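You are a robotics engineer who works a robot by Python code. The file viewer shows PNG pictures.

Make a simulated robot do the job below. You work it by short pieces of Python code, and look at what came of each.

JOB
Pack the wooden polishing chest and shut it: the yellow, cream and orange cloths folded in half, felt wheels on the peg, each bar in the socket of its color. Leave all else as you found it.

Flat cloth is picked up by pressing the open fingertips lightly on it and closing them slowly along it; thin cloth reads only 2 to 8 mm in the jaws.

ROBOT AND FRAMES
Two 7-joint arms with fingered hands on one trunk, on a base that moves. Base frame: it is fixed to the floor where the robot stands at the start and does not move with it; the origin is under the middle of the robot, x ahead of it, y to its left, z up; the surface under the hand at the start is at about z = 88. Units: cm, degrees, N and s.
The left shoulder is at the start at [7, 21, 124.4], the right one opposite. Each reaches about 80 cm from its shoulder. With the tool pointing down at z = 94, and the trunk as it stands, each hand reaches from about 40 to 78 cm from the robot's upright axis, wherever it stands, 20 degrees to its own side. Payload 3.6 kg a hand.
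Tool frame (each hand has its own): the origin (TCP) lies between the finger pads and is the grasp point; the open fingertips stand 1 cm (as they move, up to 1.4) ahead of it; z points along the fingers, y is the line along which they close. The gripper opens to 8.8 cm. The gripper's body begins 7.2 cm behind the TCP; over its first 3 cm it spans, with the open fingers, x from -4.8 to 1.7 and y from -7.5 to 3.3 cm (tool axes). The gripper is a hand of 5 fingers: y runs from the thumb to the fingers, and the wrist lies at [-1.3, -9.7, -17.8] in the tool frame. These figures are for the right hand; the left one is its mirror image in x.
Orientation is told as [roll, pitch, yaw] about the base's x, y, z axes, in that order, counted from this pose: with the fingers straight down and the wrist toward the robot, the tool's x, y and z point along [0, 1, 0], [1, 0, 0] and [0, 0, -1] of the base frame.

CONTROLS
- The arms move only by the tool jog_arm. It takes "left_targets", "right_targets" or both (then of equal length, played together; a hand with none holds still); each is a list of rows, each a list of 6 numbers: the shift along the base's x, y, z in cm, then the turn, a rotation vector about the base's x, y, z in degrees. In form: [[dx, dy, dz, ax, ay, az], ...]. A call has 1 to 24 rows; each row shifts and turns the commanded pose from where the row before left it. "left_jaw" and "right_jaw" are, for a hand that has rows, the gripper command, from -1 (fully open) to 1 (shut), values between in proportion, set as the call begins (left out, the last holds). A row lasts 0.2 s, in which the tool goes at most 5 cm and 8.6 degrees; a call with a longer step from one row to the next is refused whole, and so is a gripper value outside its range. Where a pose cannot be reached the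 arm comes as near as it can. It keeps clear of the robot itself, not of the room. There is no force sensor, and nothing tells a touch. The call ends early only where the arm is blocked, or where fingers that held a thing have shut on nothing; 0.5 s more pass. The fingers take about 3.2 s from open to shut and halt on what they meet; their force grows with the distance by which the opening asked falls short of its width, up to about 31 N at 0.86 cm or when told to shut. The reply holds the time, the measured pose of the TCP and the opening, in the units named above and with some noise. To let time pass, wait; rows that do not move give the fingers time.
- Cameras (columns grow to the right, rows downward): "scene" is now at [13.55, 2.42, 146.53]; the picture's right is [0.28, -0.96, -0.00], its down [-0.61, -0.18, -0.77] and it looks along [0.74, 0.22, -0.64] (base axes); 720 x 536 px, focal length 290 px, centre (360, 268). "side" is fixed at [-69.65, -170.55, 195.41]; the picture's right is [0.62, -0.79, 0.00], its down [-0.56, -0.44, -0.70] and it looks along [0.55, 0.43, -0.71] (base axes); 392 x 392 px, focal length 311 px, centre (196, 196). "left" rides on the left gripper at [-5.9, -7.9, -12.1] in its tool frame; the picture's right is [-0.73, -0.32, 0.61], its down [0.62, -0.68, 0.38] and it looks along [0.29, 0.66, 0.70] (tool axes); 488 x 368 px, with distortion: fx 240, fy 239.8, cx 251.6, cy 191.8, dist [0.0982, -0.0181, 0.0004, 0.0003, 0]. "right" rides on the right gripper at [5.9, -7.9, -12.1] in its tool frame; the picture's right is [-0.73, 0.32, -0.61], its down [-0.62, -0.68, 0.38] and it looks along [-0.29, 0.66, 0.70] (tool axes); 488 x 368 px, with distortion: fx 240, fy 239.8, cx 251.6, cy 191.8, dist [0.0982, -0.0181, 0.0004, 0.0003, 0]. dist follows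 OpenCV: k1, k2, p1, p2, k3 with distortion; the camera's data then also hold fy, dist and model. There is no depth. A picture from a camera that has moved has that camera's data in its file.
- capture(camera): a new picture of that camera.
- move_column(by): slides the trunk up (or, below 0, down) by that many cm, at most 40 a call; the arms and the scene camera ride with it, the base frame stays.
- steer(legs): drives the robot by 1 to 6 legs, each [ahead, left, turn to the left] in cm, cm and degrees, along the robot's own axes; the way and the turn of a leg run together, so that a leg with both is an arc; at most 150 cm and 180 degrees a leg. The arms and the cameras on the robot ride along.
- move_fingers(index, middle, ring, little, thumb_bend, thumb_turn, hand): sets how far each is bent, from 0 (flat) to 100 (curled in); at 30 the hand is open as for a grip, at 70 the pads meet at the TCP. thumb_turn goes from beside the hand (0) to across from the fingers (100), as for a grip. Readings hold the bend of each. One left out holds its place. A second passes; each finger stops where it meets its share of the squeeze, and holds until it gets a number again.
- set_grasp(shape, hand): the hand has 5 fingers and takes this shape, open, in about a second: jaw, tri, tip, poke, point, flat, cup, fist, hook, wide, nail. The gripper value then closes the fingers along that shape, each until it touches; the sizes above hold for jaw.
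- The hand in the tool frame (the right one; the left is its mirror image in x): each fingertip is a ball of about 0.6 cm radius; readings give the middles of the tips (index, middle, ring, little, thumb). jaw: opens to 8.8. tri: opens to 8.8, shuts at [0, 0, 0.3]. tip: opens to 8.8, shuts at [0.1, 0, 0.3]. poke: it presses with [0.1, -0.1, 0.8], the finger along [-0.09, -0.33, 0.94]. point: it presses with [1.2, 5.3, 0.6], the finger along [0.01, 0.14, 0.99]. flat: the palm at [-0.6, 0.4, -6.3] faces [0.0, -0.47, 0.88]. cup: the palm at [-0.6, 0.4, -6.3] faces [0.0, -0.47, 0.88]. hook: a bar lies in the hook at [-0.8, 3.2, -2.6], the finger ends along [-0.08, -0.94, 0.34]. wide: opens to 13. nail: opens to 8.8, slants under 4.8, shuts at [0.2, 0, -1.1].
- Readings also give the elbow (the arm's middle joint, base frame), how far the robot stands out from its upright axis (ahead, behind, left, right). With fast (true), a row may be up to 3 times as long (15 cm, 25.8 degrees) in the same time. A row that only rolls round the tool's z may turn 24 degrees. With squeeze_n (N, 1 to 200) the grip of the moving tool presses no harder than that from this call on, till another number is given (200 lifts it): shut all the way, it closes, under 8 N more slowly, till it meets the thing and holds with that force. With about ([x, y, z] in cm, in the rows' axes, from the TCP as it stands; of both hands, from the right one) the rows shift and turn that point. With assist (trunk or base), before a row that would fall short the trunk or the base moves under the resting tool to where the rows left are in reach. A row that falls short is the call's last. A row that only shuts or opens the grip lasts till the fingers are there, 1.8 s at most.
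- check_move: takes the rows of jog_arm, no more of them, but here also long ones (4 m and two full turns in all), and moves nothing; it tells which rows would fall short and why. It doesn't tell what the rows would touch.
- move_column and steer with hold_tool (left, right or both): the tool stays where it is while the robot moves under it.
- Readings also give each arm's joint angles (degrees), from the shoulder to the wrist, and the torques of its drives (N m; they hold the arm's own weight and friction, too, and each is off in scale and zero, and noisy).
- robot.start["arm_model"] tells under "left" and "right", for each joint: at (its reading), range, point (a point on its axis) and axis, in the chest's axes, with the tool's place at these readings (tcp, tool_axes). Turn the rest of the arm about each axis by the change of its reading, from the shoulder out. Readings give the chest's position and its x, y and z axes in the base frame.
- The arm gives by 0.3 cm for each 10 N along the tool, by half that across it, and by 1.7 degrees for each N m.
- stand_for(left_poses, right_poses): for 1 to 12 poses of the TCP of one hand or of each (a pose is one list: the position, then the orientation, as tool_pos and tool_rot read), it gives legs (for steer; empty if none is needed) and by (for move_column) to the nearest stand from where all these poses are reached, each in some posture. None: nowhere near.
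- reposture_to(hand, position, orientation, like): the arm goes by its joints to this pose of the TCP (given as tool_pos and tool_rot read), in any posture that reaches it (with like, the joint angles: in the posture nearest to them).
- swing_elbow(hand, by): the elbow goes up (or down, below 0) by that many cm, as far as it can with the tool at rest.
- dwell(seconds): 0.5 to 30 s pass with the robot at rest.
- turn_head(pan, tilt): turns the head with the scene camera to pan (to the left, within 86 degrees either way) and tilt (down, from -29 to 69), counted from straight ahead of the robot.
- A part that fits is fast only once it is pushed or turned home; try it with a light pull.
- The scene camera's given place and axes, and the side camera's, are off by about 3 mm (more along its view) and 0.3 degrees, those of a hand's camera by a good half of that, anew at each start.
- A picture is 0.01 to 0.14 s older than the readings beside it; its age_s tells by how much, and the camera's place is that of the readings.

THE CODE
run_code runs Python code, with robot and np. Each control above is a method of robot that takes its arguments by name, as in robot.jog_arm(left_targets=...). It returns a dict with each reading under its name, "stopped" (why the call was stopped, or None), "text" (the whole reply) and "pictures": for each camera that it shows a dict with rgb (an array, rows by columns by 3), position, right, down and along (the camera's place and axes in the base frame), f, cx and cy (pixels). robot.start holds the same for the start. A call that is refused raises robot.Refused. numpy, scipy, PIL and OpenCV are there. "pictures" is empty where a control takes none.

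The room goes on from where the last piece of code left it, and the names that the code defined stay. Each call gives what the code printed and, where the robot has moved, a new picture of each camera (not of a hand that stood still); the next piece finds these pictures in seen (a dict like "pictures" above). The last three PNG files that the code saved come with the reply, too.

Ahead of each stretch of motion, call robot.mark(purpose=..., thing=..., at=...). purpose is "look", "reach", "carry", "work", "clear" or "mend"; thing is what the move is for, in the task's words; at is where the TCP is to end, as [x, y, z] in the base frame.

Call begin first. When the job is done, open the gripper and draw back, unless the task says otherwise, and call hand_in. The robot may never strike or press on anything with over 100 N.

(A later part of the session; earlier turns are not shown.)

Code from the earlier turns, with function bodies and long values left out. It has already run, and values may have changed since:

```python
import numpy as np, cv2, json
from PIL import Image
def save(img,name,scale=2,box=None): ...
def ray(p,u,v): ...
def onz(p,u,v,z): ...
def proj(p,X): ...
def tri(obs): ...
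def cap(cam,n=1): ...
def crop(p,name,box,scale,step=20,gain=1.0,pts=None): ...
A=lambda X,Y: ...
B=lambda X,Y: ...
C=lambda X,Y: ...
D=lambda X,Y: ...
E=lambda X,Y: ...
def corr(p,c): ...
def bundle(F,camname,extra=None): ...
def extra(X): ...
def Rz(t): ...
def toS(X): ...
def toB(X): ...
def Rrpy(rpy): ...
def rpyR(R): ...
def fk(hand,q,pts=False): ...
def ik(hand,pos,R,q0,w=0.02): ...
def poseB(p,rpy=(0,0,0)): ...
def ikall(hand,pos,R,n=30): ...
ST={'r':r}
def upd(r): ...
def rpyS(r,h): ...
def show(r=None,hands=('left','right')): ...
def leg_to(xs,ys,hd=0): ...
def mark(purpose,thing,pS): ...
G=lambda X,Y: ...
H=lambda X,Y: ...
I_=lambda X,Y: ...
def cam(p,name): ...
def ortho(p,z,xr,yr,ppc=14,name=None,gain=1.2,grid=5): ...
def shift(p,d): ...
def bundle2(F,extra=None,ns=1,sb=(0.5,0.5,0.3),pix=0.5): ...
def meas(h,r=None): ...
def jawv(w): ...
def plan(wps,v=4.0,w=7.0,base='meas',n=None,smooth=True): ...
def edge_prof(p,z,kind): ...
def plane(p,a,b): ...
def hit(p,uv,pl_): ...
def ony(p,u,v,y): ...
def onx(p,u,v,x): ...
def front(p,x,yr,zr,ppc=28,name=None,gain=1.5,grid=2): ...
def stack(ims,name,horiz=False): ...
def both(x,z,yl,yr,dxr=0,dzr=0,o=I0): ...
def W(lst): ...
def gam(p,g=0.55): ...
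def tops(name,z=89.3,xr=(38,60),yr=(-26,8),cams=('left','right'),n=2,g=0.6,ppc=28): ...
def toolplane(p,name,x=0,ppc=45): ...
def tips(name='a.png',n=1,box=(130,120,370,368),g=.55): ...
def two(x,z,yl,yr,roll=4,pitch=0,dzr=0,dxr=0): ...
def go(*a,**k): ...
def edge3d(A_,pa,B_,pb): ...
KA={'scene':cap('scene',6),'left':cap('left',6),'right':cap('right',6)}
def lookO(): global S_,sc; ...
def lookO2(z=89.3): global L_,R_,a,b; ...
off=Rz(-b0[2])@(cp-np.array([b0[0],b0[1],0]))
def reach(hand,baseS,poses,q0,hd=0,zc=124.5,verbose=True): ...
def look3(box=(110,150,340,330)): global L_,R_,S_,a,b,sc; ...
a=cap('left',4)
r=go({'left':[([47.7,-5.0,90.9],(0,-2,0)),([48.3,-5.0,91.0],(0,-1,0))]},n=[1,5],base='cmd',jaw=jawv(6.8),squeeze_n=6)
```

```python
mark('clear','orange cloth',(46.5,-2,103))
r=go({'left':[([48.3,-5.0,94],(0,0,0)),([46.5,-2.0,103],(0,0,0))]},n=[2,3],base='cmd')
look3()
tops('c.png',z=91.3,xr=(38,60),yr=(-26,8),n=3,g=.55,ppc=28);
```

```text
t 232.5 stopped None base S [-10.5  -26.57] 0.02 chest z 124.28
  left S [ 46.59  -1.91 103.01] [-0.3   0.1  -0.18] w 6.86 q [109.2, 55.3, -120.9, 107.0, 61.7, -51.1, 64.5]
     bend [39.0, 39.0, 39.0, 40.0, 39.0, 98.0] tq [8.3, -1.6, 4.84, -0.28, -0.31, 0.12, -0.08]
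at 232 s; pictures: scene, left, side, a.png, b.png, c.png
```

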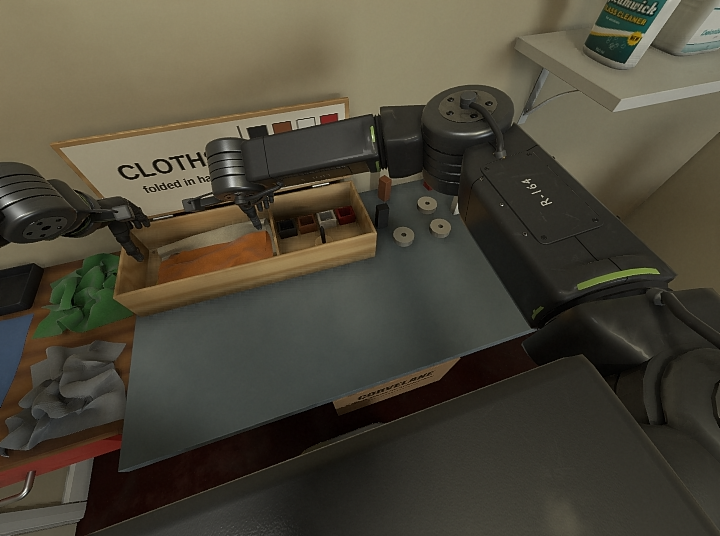

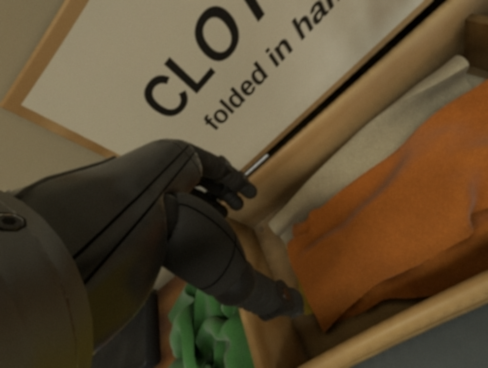

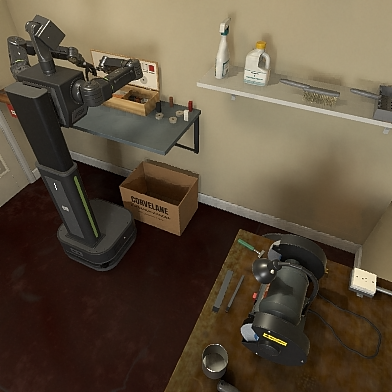

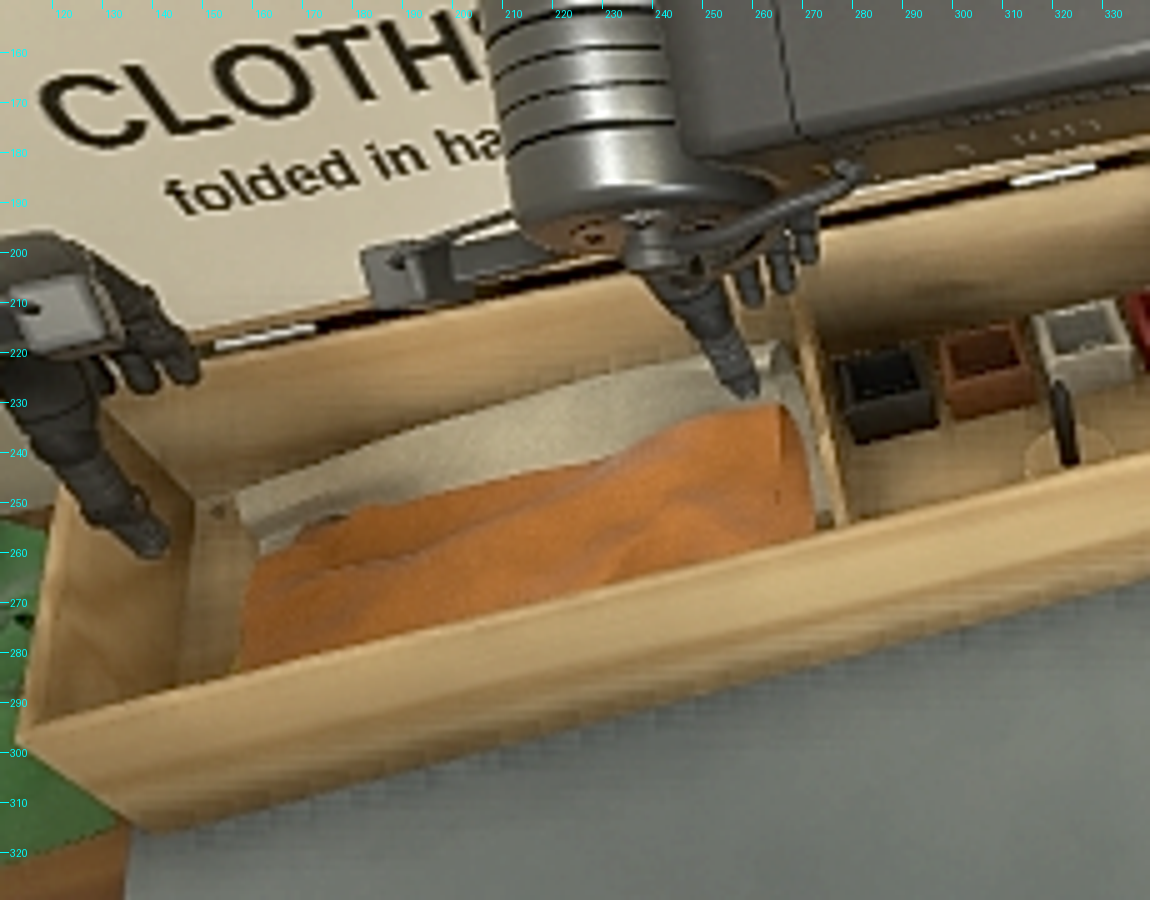

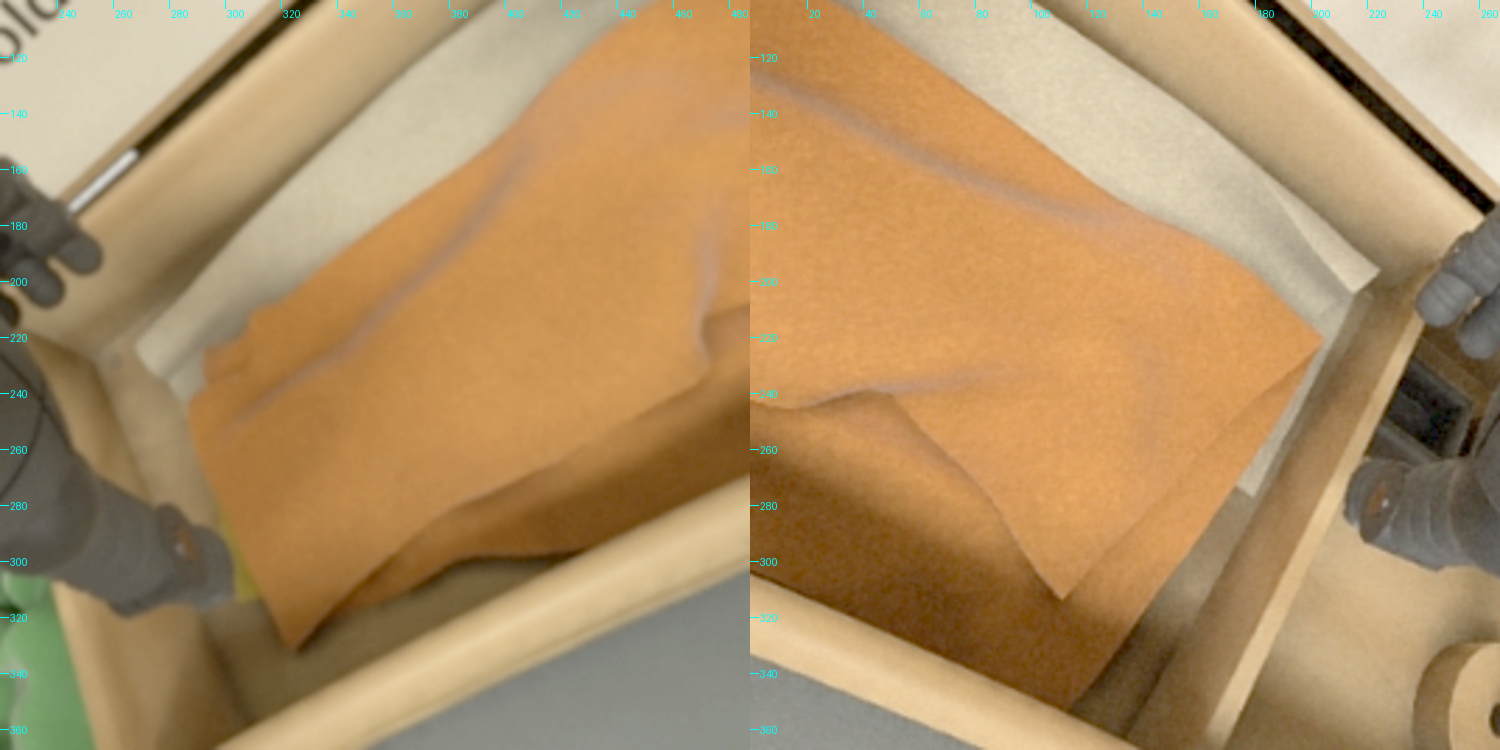

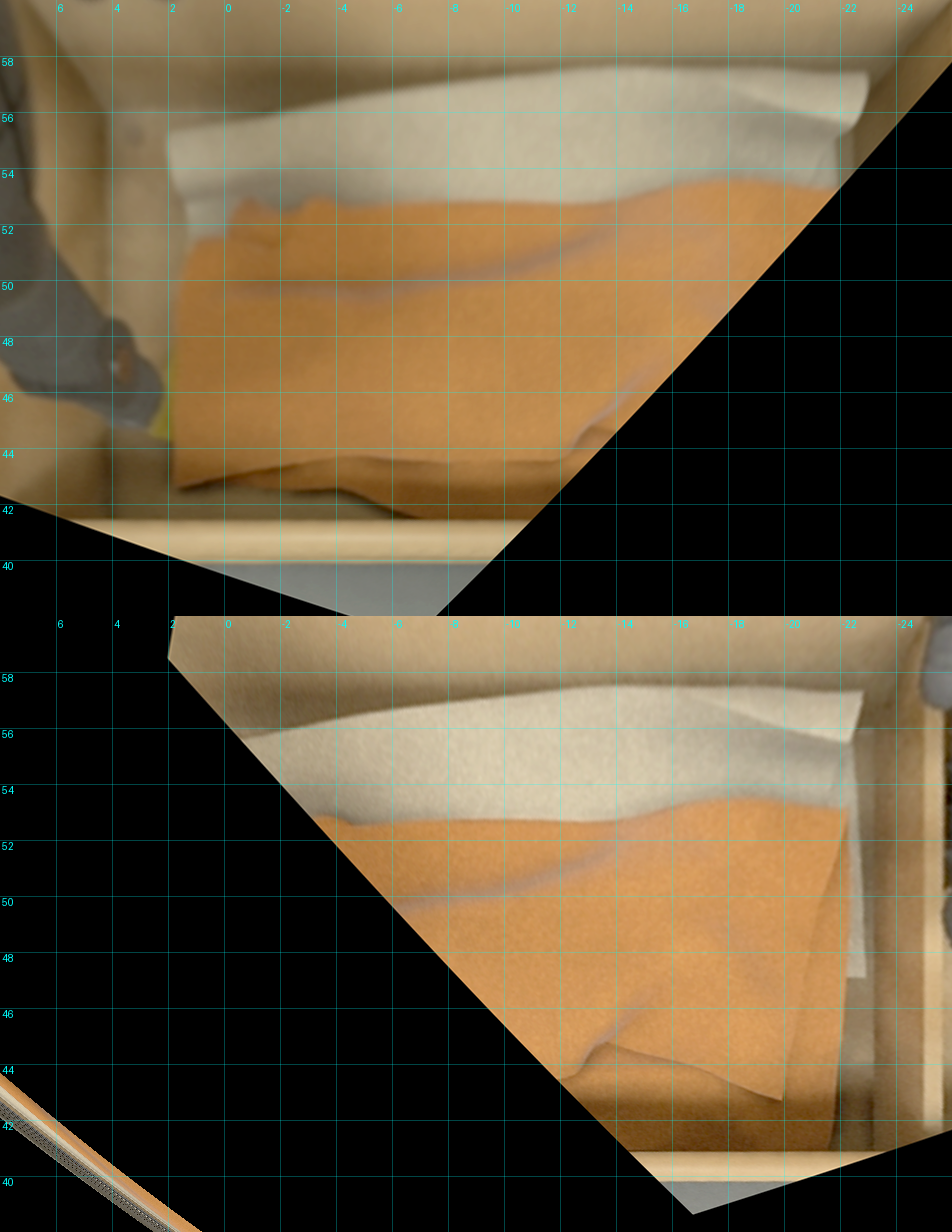

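```python
KB={'scene':cap('scene',6),'left':cap('left',4),'right':cap('right',6)}
KAc={k:cam(v,k) for k,v in KA.items()}; KBc={k:cam(v,k) for k,v in KB.items()}
ims=[]
for p in (KAc['right'],KAc['scene'],KBc['scene']):
    _=ortho(gam(p,.65),89.7,(38,62),(-76,-46),30,'a.png',1.2,1); ims.append(Image.open('a.png').copy())
stack(ims[:2],'a.png',True); ims[2].save('b.png')
ims=[]
for p in (KAc['right'],KAc['left']):
    _=ortho(gam(p,.6),92.1,(48,58),(-46,-23),50,'c.png',1.2,1); ims.append(Image.open('c.png').copy())
stack(ims,'c.png')
```

```text
at 232 s; pictures: a.png, b.png, c.png
```

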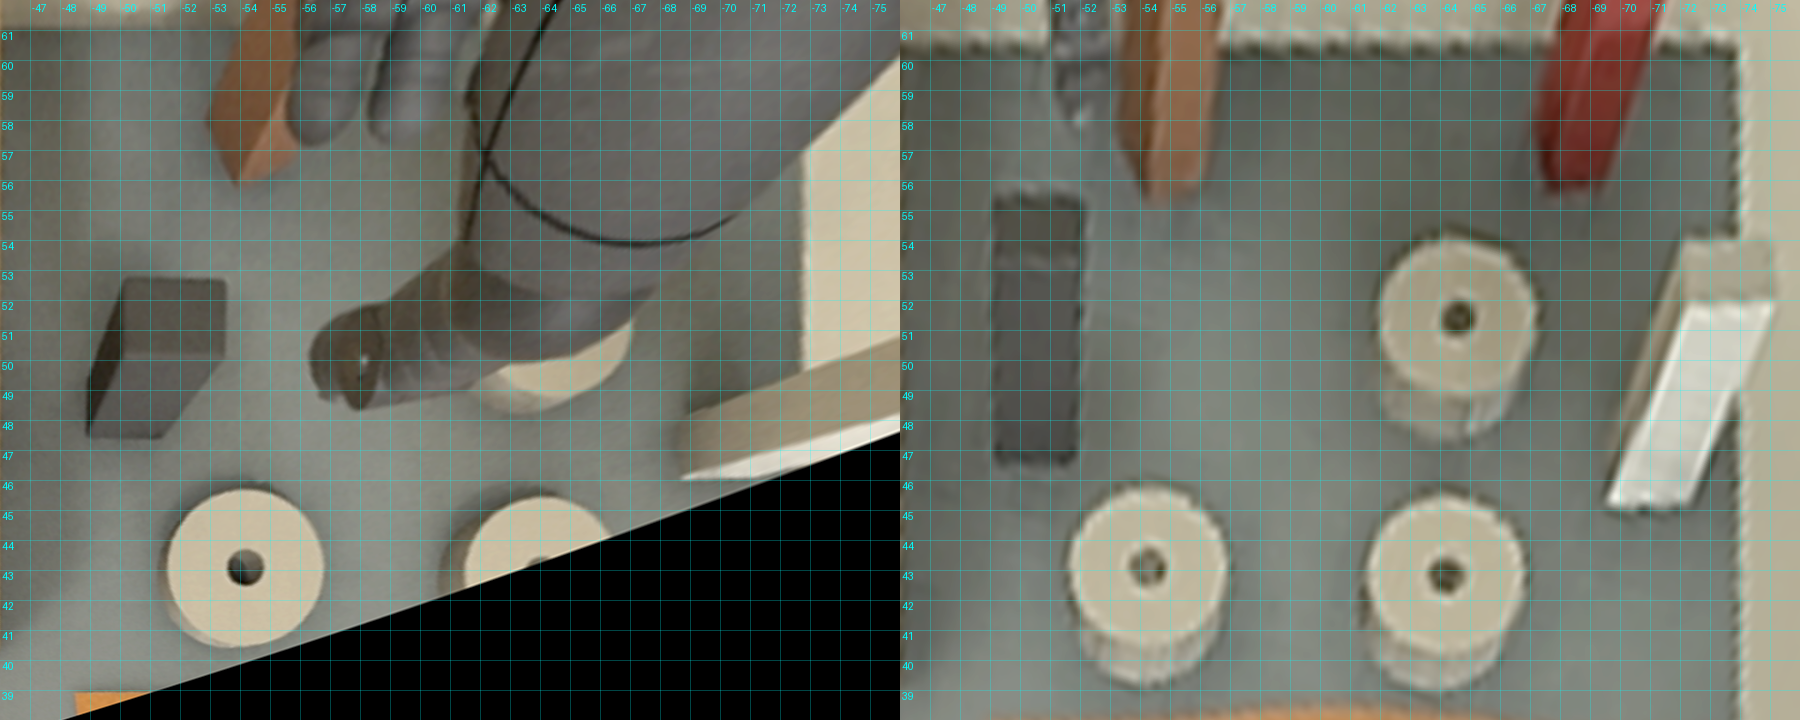

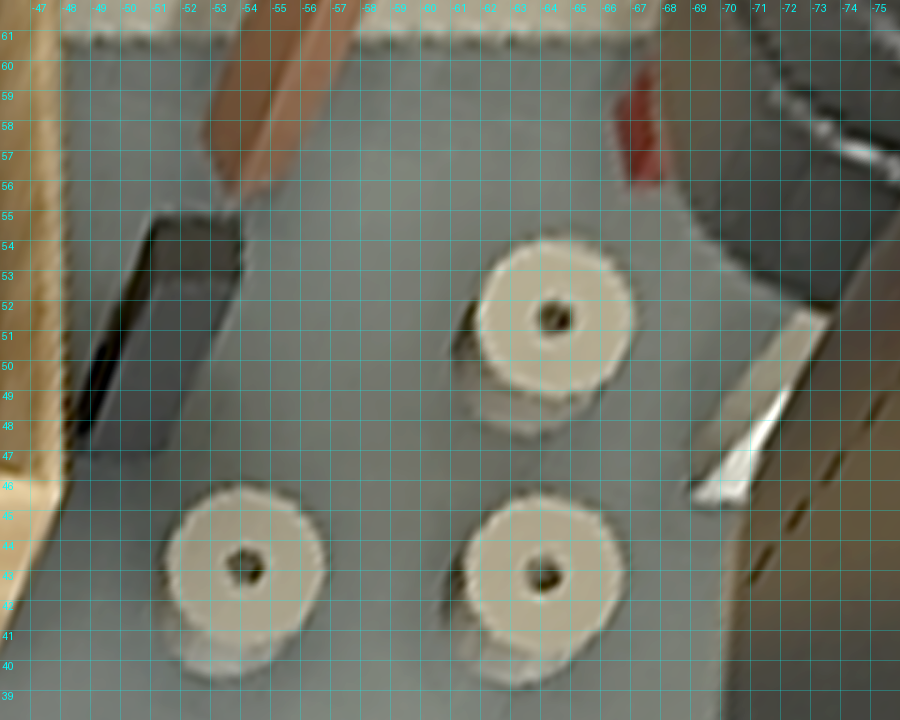

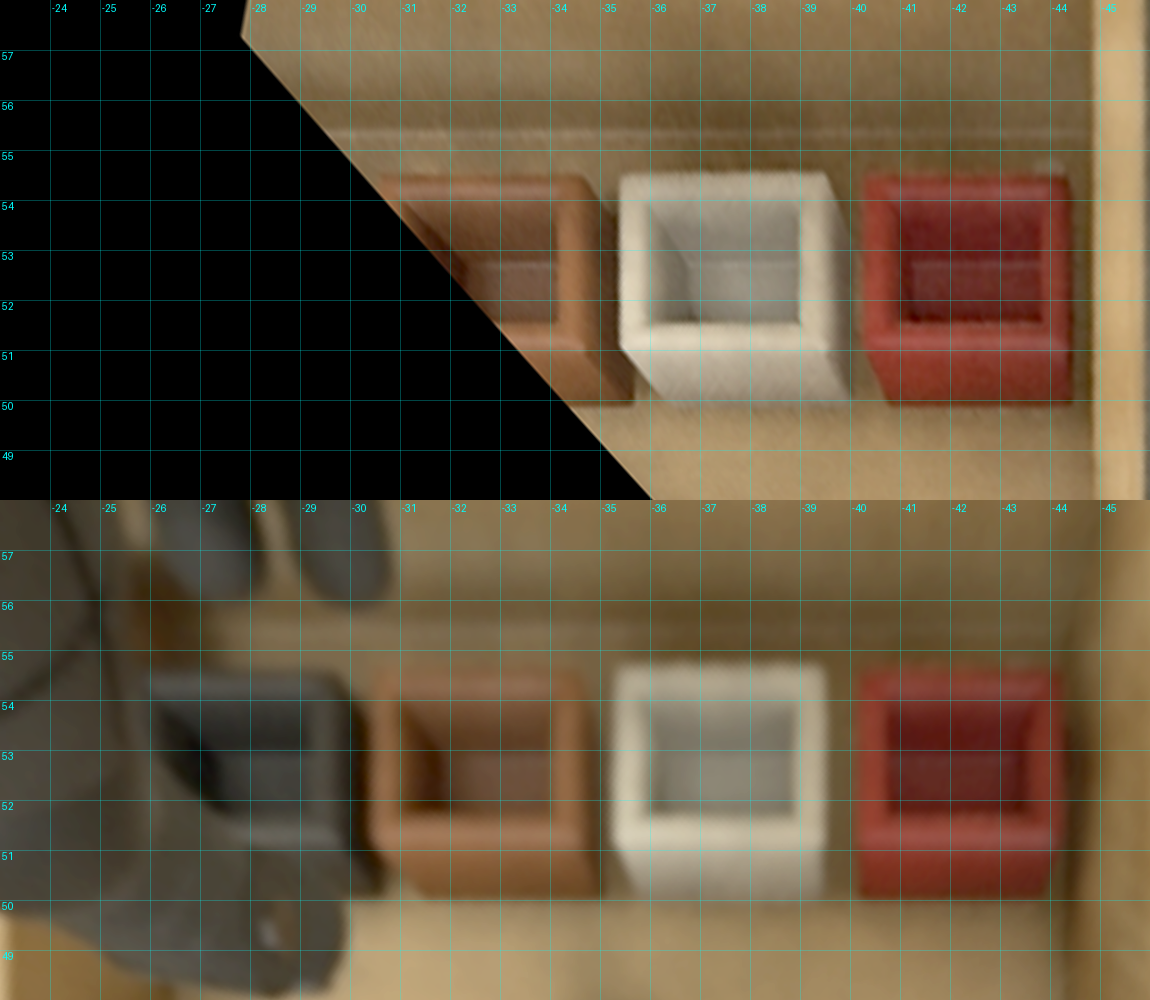

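```python
ims=[]
for p in (KBc['right'],KBc['scene'],KAc['scene']):
    _=ortho(gam(p,.6),92.1,(43,57),(-47,-22),36,'c.png',1.2,1); ims.append(Image.open('c.png').copy())
stack(ims,'c.png')
crop(gam(KB['right'],.5),'a.png',(190,220,380,368),6,10,1.2)
crop(gam(KB['scene'],.7),'b.png',(265,195,385,260),10,10,1.2)
```

```text
at 232 s; pictures: c.png, a.png, b.png
```

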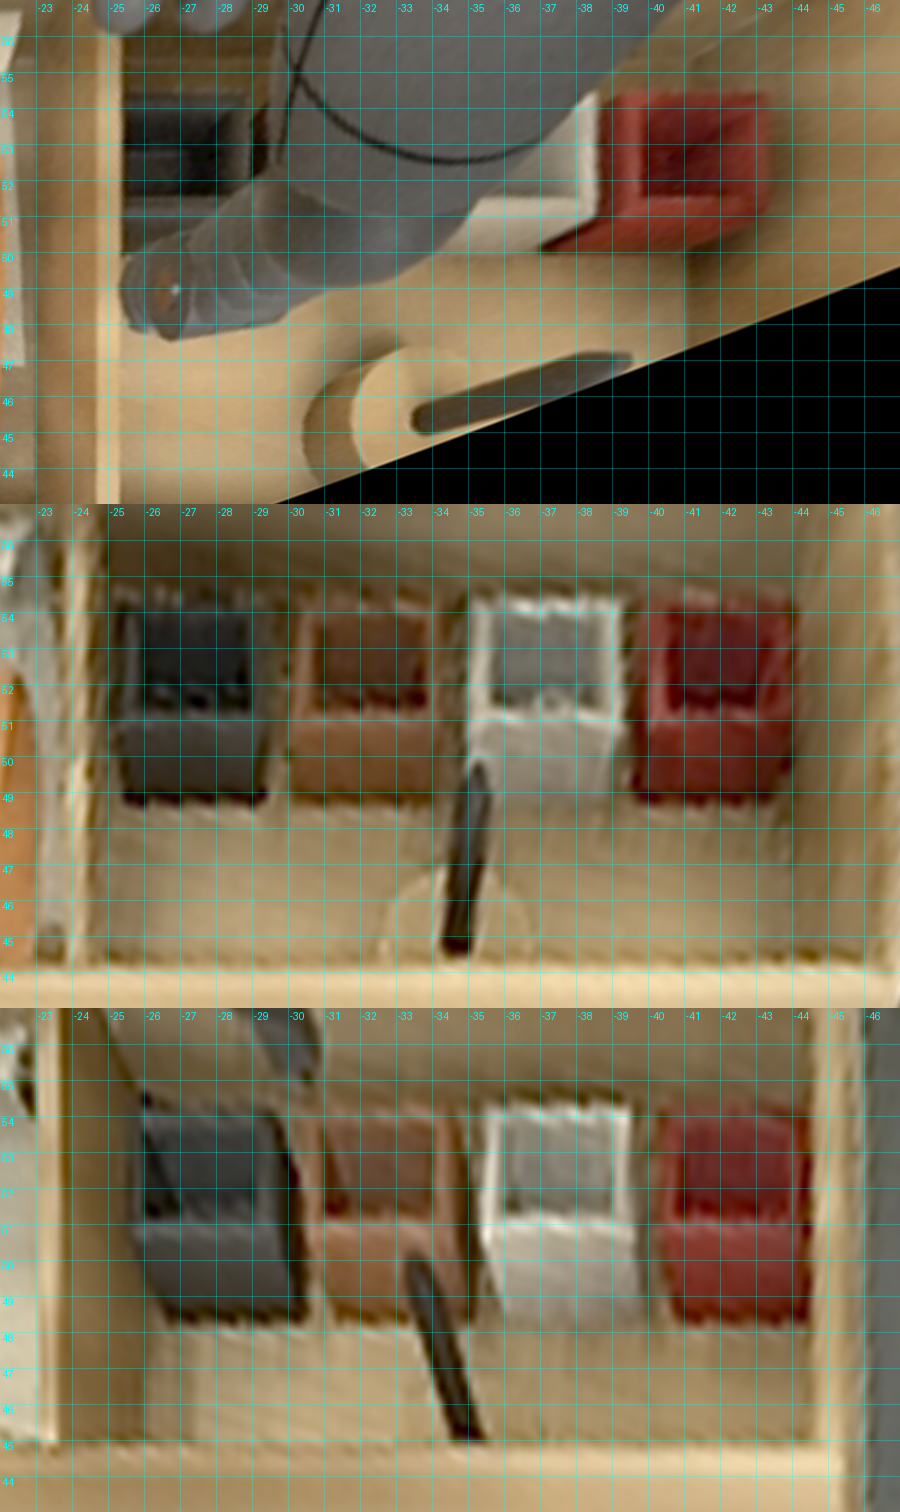

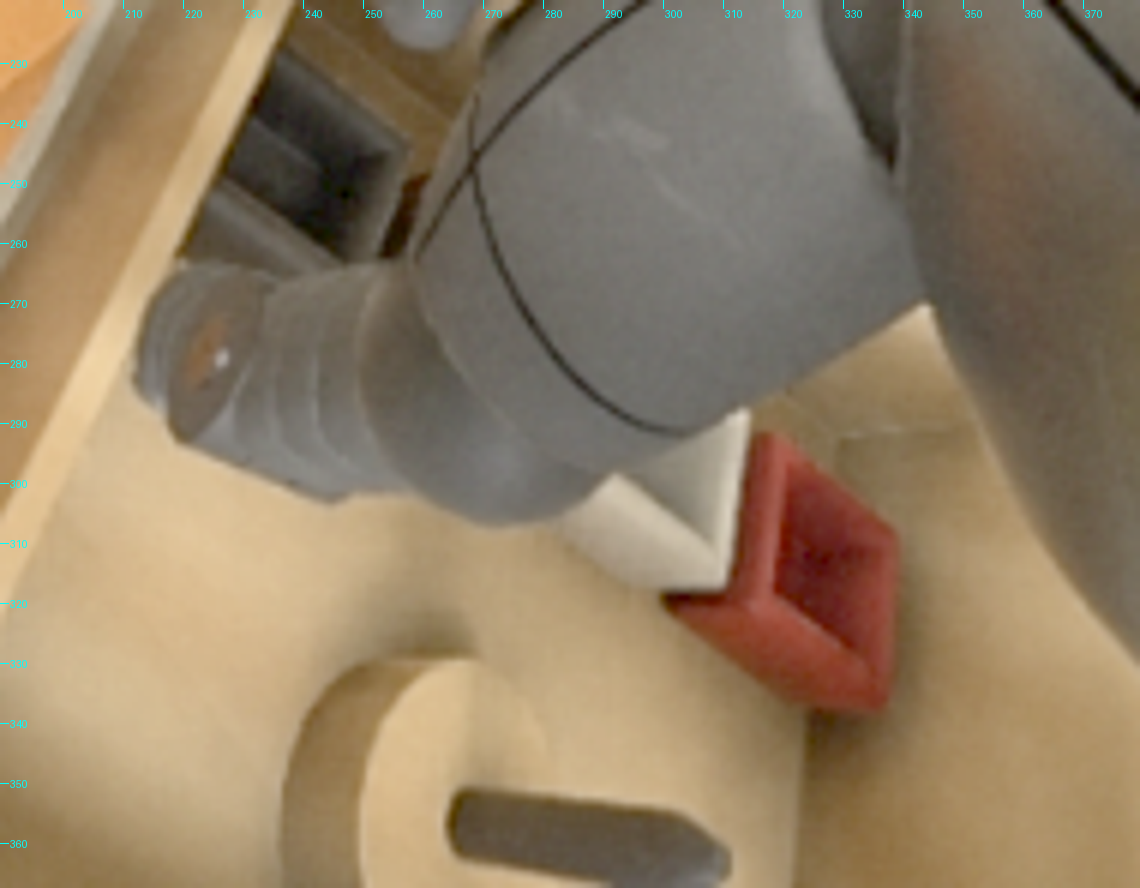

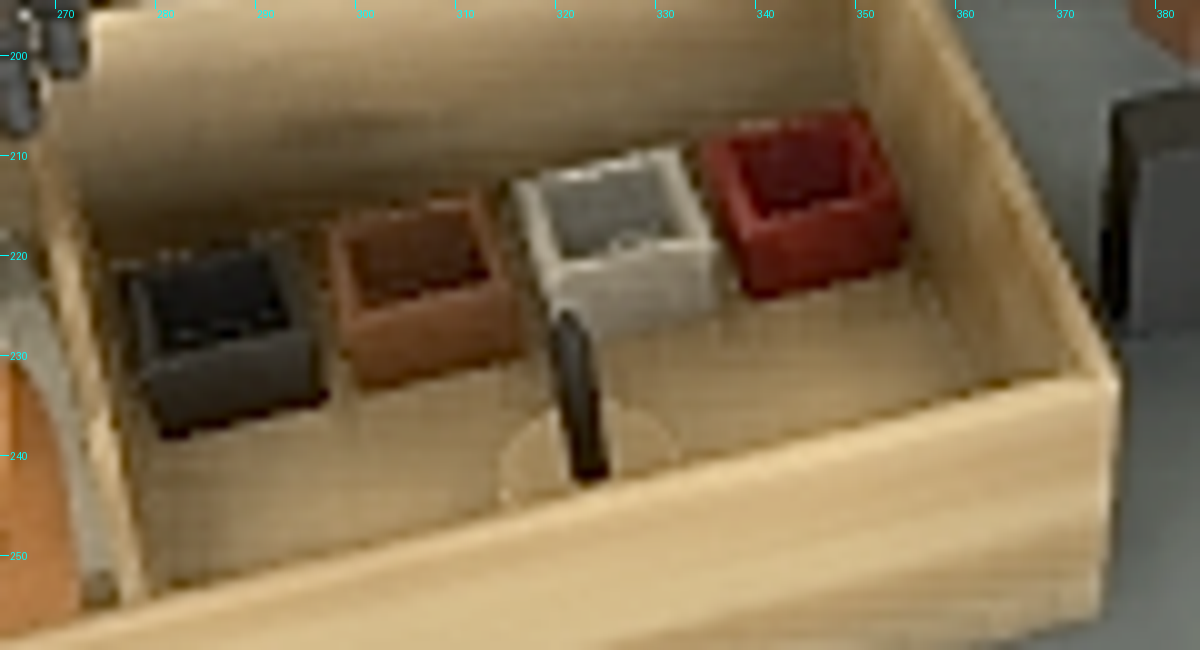

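```python
AL,AR,AS,BR,BS=KAc['left'],KAc['right'],KAc['scene'],KBc['right'],KBc['scene']
C=[]
for nm,obs in [('bl',[(AL,338,164.5),(AR,121.5,131),(BR,317,291)]),('br',[(AL,372,136.5),(AR,157.5,159),(BR,339,308)]),('fr',[(AL,395,156),(AR,135,178),(BR,337,334)]),('fl',[(AL,360,184),(AR,98,149),(BR,316,318)])]:
    X,e=tri(obs); C.append(toS(X)); print(nm,toS(X).round(2),e)
print(np.mean(C,0))
for nm,obs in [('pegtip',[(AL,323.5,260.5),(BR,310,363),(BS,321.3,226),(AS,222,226)]),('pegbase',[(AL,349.5,271.5),(BR,268,356),(BS,323.3,241)])]:
    X,e=tri(obs); print(nm,toS(X).round(2),e)
ims=[]
for p in (AL,AR,BR):
    _=ortho(gam(p,.6),91.4,(42,57),(-46,-23),40,'c.png',1.2,1); ims.append(Image.open('c.png').copy())
stack(ims,'c.png')
```

```text
bl [ 55.18 -40.13  91.11] [array([-0.5,  1.5]), array([0.8, 1.2]), array([ 0.8, -0.6])]
br [ 55.07 -44.23  91.35] [array([-0.7,  1.4]), array([0.6, 0.9]), array([ 0.7, -0.4])]
fr [ 51.78 -44.05  91.42] [array([-1.6,  1.9]), array([1.7, 0.8]), array([0.5, 0.2])]
fl [ 51.82 -40.28  91.34] [array([-2.6,  0.8]), array([0.9, 2.5]), array([0.6, 0.1])]
[ 53.46 -42.17  91.31]
pegtip [ 45.74 -34.77  96.31] [array([-0.4,  0.7]), array([ 1. , -1.2]), array([0.2, 0.7]), array([-0. , -0.3])]
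pegbase [ 45.76 -34.72  91.14] [array([-1.2, -0. ]), array([ 1.1, -0.6]), array([0.3, 0.6])]
at 232 s; pictures: c.png
```

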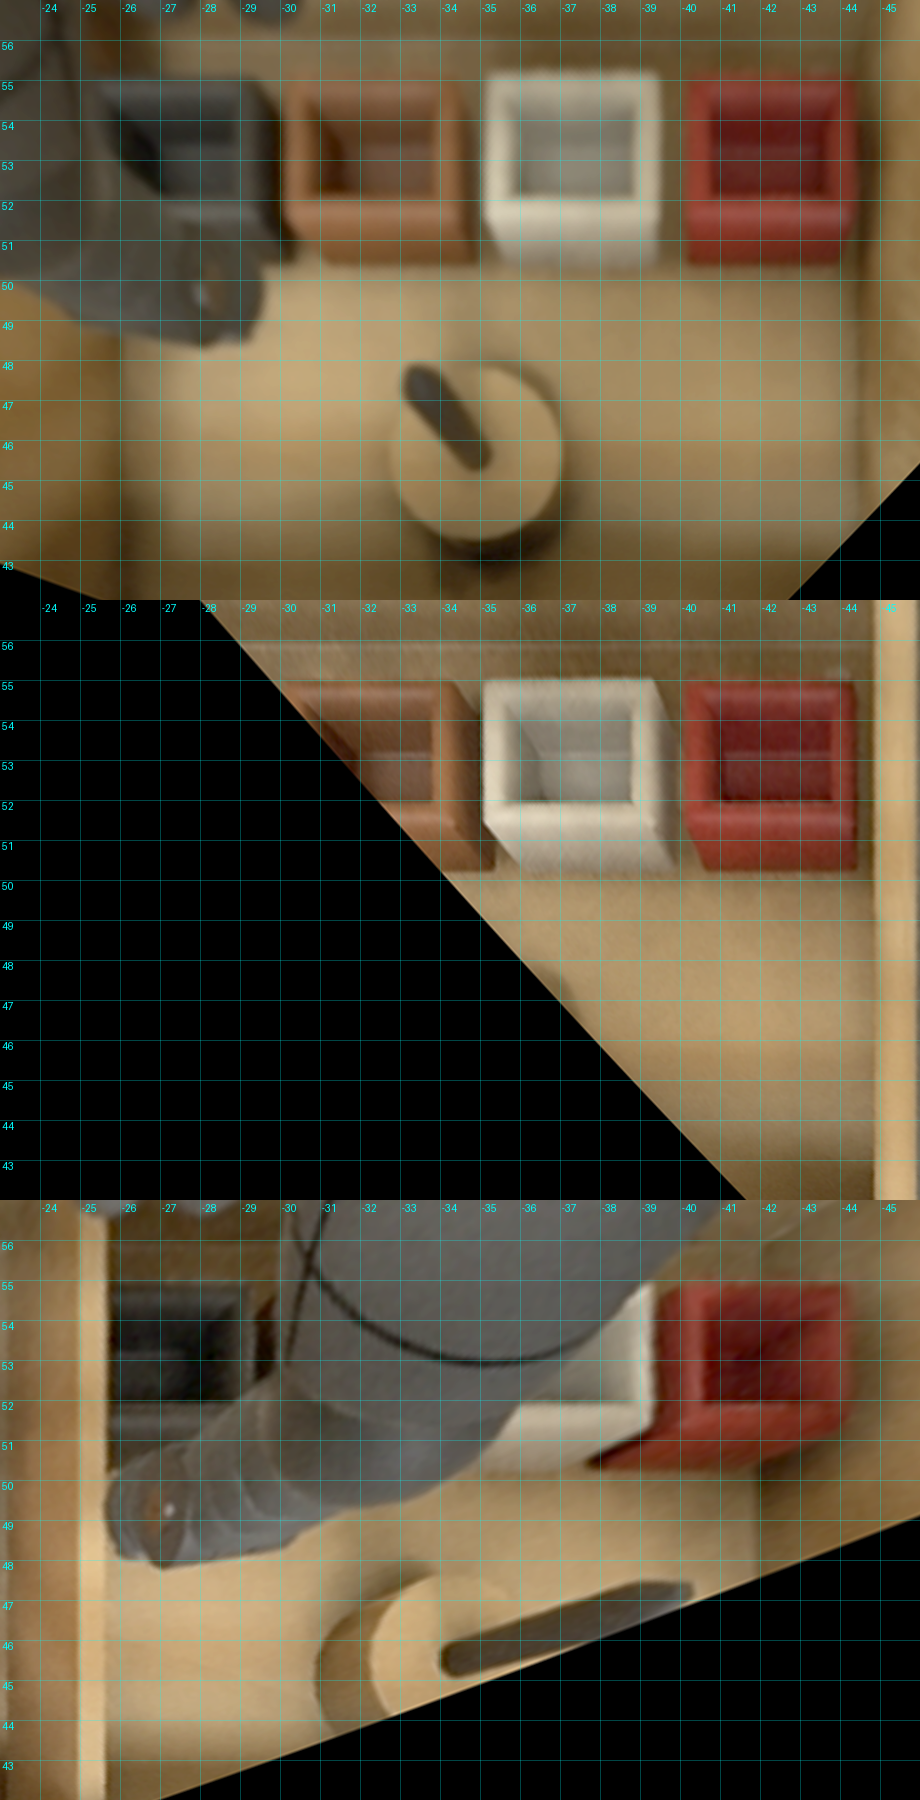

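```python
r=ST['r']; bs=(-10.5,-26.57)
W1,W2,W3=(43.1,-54.15),(42.85,-64.1),(51.4,-64.5); PEG=(45.75,-34.75)
for yw in (100,90,70):
    print('yaw',yw)
    reach('right',bs,[((46,-38,102),(0,0,yw/2)),((*W1,97),(0,0,yw)),((*W1,89.3),(0,0,yw)),((*PEG,99),(0,0,yw)),((*PEG,92.3),(0,0,yw)),((*W2,89.3),(0,0,yw)),((*W3,89.3),(0,0,yw))],r['right_joint angles'])
print('left stroke')
reach('left',bs,[((46,-10,100),(0,8,0)),((45.3,-17.3,92),(0,15,0)),((43.3,-19.8,91.7),(0,15,0))],r['left_joint angles']);
print(Rrpy((0,0,90)).round(2)); print(Rrpy((0,15,0)).round(2)); print(Rrpy((10,0,0)).round(2))
```

```text
yaw 100
   right (46, -38, 102) (0, 0, 50.0) err 1.05 margin 0 [ 101.   42. -114.   98.  -90.   36. -172.]
   right (43.1, -54.15, 97) (0, 0, 100) err 11.13 margin 0 [  86.   29. -147.   32. -164.  -81. -126.]
   right (43.1, -54.15, 89.3) (0, 0, 100) err 8.32 margin 0 [  75.   25. -147.   20. -164.  -81. -130.]
   right (45.75, -34.75, 99) (0, 0, 100) err 6.98 margin 0 [ 106.   17. -147.   69. -164.  -49. -114.]
   right (45.75, -34.75, 92.3) (0, 0, 100) err 6.14 margin 0 [  97.   16. -147.   65. -164.  -45. -119.]
   right (42.85, -64.1, 89.3) (0, 0, 100) err 8.40 margin 0 [  73.   34. -147.   20. -164.  -81. -137.]
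   right (51.4, -64.5, 89.3) (0, 0, 100) err 8.71 margin 0 [  73.   29. -147.   10. -164.  -81. -133.]
yaw 90
   right (46, -38, 102) (0, 0, 45.0) err 0.01 margin 4 [  95.   44. -106.   97.  -95.   41. -168.]
   right (43.1, -54.15, 97) (0, 0, 90) err 16.79 margin 0 [ 109.   50. -147.  110. -128.    6. -172.]
   right (43.1, -54.15, 89.3) (0, 0, 90) err 7.40 margin 0 [  73.   24. -147.   16. -164.  -81. -121.]
   right (45.75, -34.75, 99) (0, 0, 90) err 5.93 margin 0 [ 108.   19. -147.   76. -164.  -38. -108.]
   right (45.75, -34.75, 92.3) (0, 0, 90) err 4.77 margin 0 [ 100.   18. -147.   72. -164.  -36. -113.]
   right (42.85, -64.1, 89.3) (0, 0, 90) err 6.32 margin 0 [  73.   34. -147.   18. -164.  -81. -129.]
   right (51.4, -64.5, 89.3) (0, 0, 90) err 6.19 margin 0 [  72.   28. -147.    7. -164.  -81. -125.]
yaw 70
   right (46, -38, 102) (0, 0, 35.0) err 0.00 margin 24 [  97.   43. -108.  101. -106.   43. -148.]
   right (43.1, -54.15, 97) (0, 0, 70) err 11.30 margin 0 [ 114.   53. -147.  110. -112.   12. -172.]
   right (43.1, -54.15, 89.3) (0, 0, 70) err 9.65 margin 0 [ 102.   49. -147.  100. -117.    2. -172.]
   right (45.75, -34.75, 99) (0, 0, 70) err 6.30 margin 0 [ 113.   28. -139.  102.  -90.   12. -172.]
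   right (45.75, -34.75, 92.3) (0, 0, 70) err 5.40 margin 0 [ 107.   22. -147.   96.  -90.    1. -172.]
   right (42.85, -64.1, 89.3) (0, 0, 70) err 5.14 margin 0 [  71.   31. -147.    8. -164.  -81. -111.]
   right (51.4, -64.5, 89.3) (0, 0, 70) err 2.18 margin 0 [  71.   27. -147.    2. -164.  -78. -108.]
left stroke
   left (46, -10, 100) (0, 8, 0) err 0.00 margin 21 [  97.   42. -110.  100.   65.  -60.   67.]
   left (45.3, -17.3, 92) (0, 15, 0) err 0.00 margin 21 [  87.   28. -110.   88.   66.  -60.   71.]
   left (43.3, -19.8, 91.7) (0, 15, 0) err 0.00 margin 20 [  88.   25. -112.   91.   65.  -61.   77.]
[[-1.  0.  0.]
 [ 0.  1.  0.]
 [ 0.  0. -1.]]
[[ 0.    0.97 -0.26]
 [ 1.    0.    0.  ]
 [ 0.   -0.26 -0.97]]
[[ 0.    1.    0.  ]
 [ 0.98  0.    0.17]
 [ 0.17  0.   -0.98]]
at 232 s; pictures: none, as the robot has not moved
```

```python
for yw in (-30,-45):
    print('yaw',yw)
    reach('right',bs,[((46,-38,102),(0,0,yw/2)),((*W1,97),(0,0,yw)),((*W1,89.3),(0,0,yw)),((*PEG,99),(0,0,yw)),((*PEG,92.3),(0,0,yw)),((*W2,89.3),(0,0,yw)),((*W3,89.3),(0,0,yw))],r['right_joint angles'])
L_w=[([46.3,-9,101.5],(0,7,0)),([45.7,-16.8,96],(0,14,0)),([45.6,-17.4,91.3],(0,15,0))]
R_w=[([45.5,-36,102],(0,0,-15)),([43.5,-50,100],(0,0,-34)),([43.1,-54.15,96],(0,0,-40))]
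r_=go({'left':L_w,'right':R_w},n=[4,4,3],check=True,base='cmd')
```

```text
yaw -30
   right (46, -38, 102) (0, 0, -15.0) err 0.00 margin 16 [ 109.   28. -123.  104. -119.   65.  -79.]
   right (43.1, -54.15, 97) (0, 0, -30) err 0.00 margin 13 [ 101.   53. -122.  110. -132.   68.  -78.]
   right (43.1, -54.15, 89.3) (0, 0, -30) err 0.00 margin 16 [  86.   51. -118.  104. -142.   65.  -74.]
   right (45.75, -34.75, 99) (0, 0, -30) err 0.00 margin 13 [ 109.   14. -130.   96. -112.   68.  -60.]
   right (45.75, -34.75, 92.3) (0, 0, -30) err 0.00 margin 13 [  98.   14. -129.   92. -120.   68.  -58.]
   right (42.85, -64.1, 89.3) (0, 0, -30) err 0.00 margin 21 [  77.   65. -105.   99. -143.   57.  -90.]
   right (51.4, -64.5, 89.3) (0, 0, -30) err 0.00 margin 31 [  78.   51. -104.   76. -132.   50. -102.]
yaw -45
   right (46, -38, 102) (0, 0, -22.5) err 0.00 margin 14 [ 111.   24. -126.  102. -115.   67.  -71.]
   right (43.1, -54.15, 97) (0, 0, -45) err 0.00 margin 9 [ 108.   44. -132.  108. -124.   72.  -61.]
   right (43.1, -54.15, 89.3) (0, 0, -45) err 0.00 margin 11 [  93.   43. -127.  101. -134.   70.  -58.]
   right (45.75, -34.75, 99) (0, 0, -45) err 0.00 margin 11 [ 111.    7. -134.   91.  -99.   70.  -51.]
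   right (45.75, -34.75, 92.3) (0, 0, -45) err 0.00 margin 11 [ 101.    6. -134.   86. -108.   70.  -48.]
   right (42.85, -64.1, 89.3) (0, 0, -45) err 0.00 margin 16 [  85.   59. -116.   98. -139.   65.  -74.]
   right (51.4, -64.5, 89.3) (0, 0, -45) err 0.00 margin 23 [  82.   46. -111.   73. -130.   58.  -86.]
rows 11 every row is in reach
left fingertips at the last pose, as now bent (base frame): [[52.2, -6.2, 90.0], [51.8, -4.8, 89.9], [51.6, -3.5, 90.2], [51.6, -2.1, 91.4], [44.4, -7.5, 92.1]]
right fingertips at the last pose, as now bent (base frame): [[56.5, -43.5, 95.6], [55.9, -44.8, 95.7], [55.3, -46.0, 96.0], [54.9, -47.3, 97.0], [51.9, -41.8, 95.8]]
at 232 s; pictures: scene, side
```

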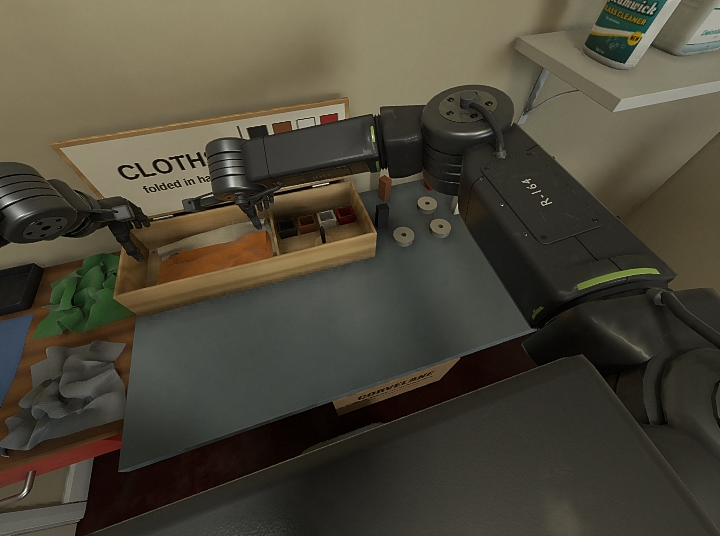

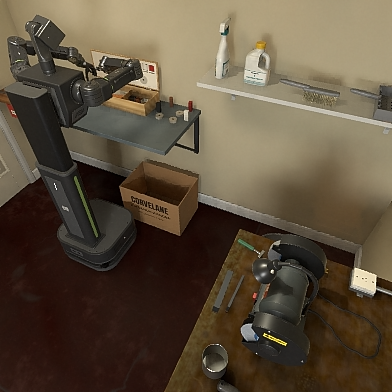

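```python
def elbowS(hand,q,bs=bs,zc=124.5):
    p,R,P=fk(hand,q,True); return P+np.array([bs[0]+off[0],bs[1]+off[1],zc])
for q in ([101,53,-122,110,-132,68,-78],[77,65,-105,99,-143,57,-90],[78,51,-104,76,-132,50,-102]): print(elbowS('right',q)[[3,4,5]].round(0).tolist())
mark('reach','orange cloth',(45.6,-17.4,91.3))
r=go({'left':L_w,'right':R_w},n=[4,4,4],base='cmd',jaw={'left':jawv(1.4),'right':jawv(7.2)},squeeze_n=10)
print(r['left_fingertips'])
a=cap('left',3); L_=cam(a,'left')
crop(gam(a,.55),'a.png',(150,100,488,368),3.2,20,1.2)
_=ortho(gam(L_,.55),91.0,(38,56),(-26,-8),45,'b.png',1.2,1)
```

```text
[[17.0, -71.0, 127.0], [24.0, -65.0, 123.0], [34.0, -50.0, 115.0]]
[[11.0, -74.0, 120.0], [20.0, -72.0, 116.0], [34.0, -61.0, 107.0]]
[[17.0, -70.0, 119.0], [26.0, -69.0, 116.0], [42.0, -61.0, 107.0]]
t 236.1 stopped None base S [-10.5  -26.57] 0.02 chest z 124.57
  left S [ 45.65 -17.36  91.33] [-0.   14.9  -0.08] w 1.52 q [92.9, 25.7, -119.2, 88.6, 69.3, -53.5, 74.3]
     bend [64.0, 64.0, 63.0, 63.0, 64.0, 100.0] tq [10.39, 0.5, 3.95, -0.47, -0.21, 0.04, -0.07]
  right S [ 43.07 -54.04  96.04] [  0.    -0.1  -40.18] w 7.14 q [103.2, 48.1, -127.2, 109.9, -129.4, 72.9, -65.0]
     bend [37.0, 38.0, 38.0, 38.0, 38.0, 98.0] tq [10.44, -1.27, 5.47, -0.26, -0.39, 0.22, 0.02]
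[[-0.47, 1.26, 0.31], [0.94, 1.25, 0.22], [2.38, 1.38, 0.08], [3.57, 1.48, -1.05], [0.09, -1.35, 0.27]]
at 236 s; pictures: scene, right, left, side, a.png, b.png
```

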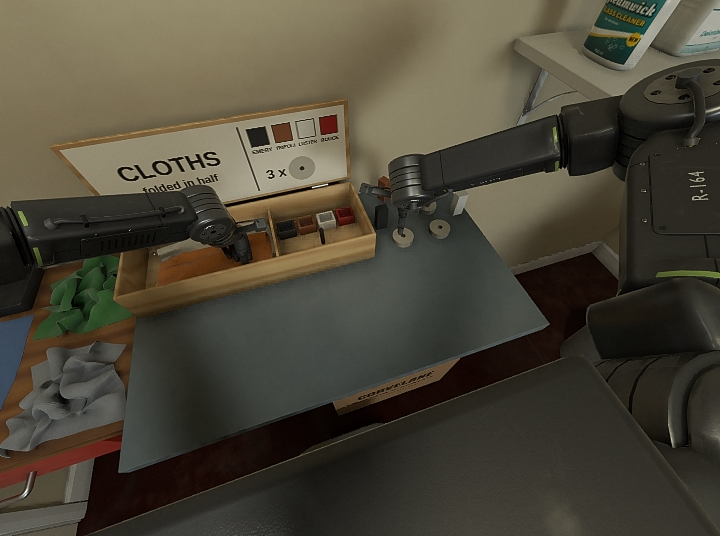

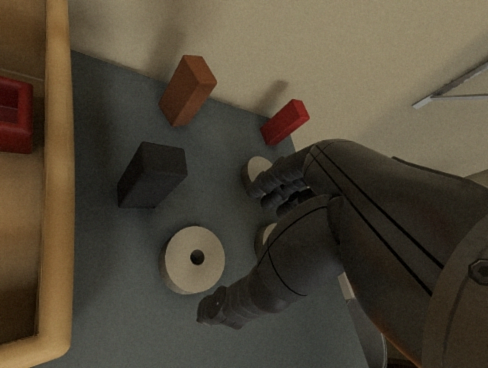

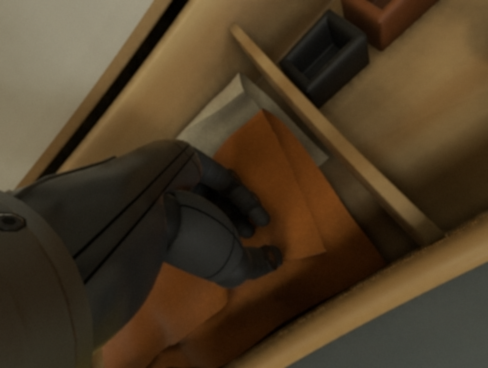

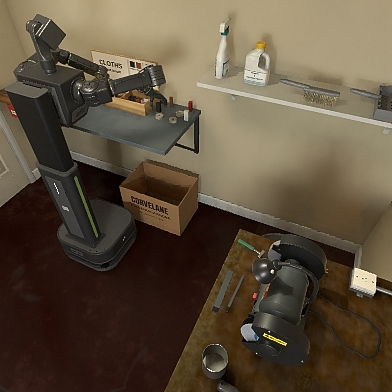

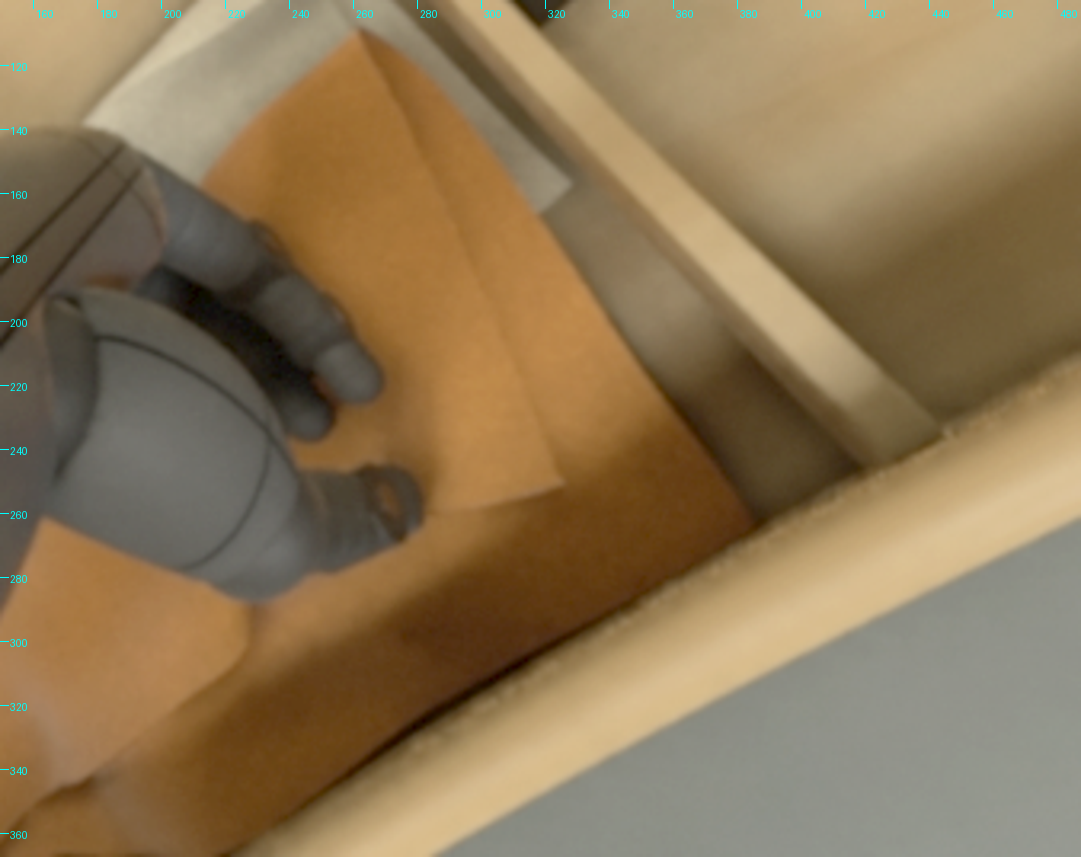

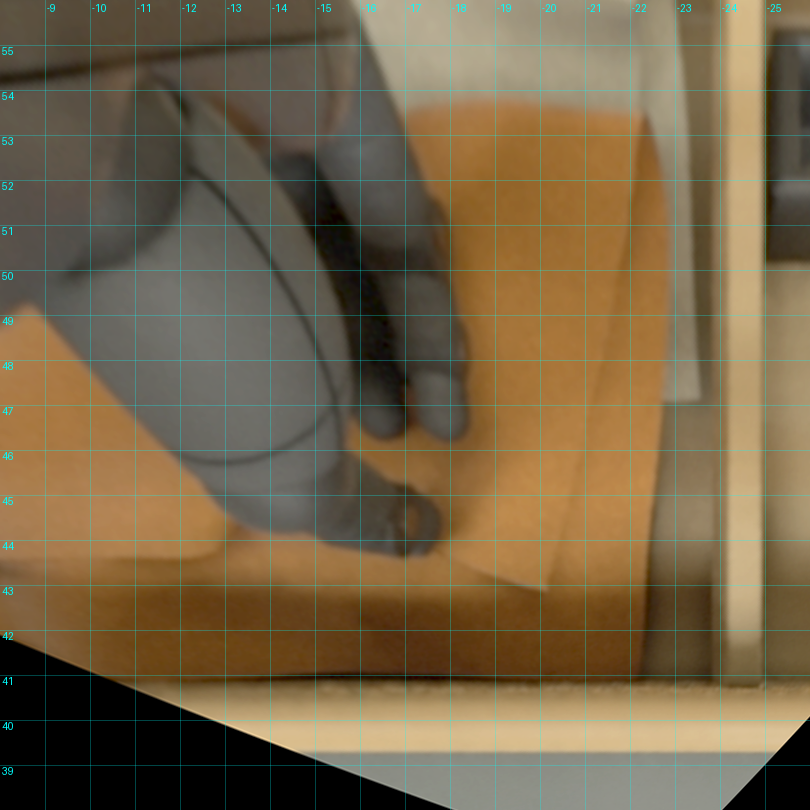

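```python
mark('work','smooth orange cloth',(44.2,-19.5,90.7))
r=go({'left':[([45.6,-17.4,90.7],(0,15,0)),([44.2,-19.5,90.65],(0,15,0))]},n=[1,5],base='cmd')
print(r['left_fingertips'])
a=cap('left',3); L_=cam(a,'left')
crop(gam(a,.55),'a.png',(150,100,488,368),3.2,20,1.2)
_=ortho(gam(L_,.55),90.6,(38,56),(-26,-8),45,'b.png',1.2,1)
```

```text
t 237.9 stopped None base S [-10.5  -26.57] 0.02 chest z 124.43
  left S [ 44.28 -19.45  90.66] [ 0.   14.9   0.02] w 1.52 q [93.0, 23.1, -120.3, 90.4, 67.8, -54.1, 79.4]
     bend [64.0, 64.0, 63.0, 63.0, 64.0, 100.0] tq [9.52, -0.57, 4.22, -0.5, -0.22, 0.09, -0.04]
[[-0.47, 1.26, 0.31], [0.94, 1.25, 0.22], [2.38, 1.38, 0.08], [3.57, 1.48, -1.05], [0.09, -1.35, 0.27]]
at 238 s; pictures: scene, left, side, a.png, b.png
```

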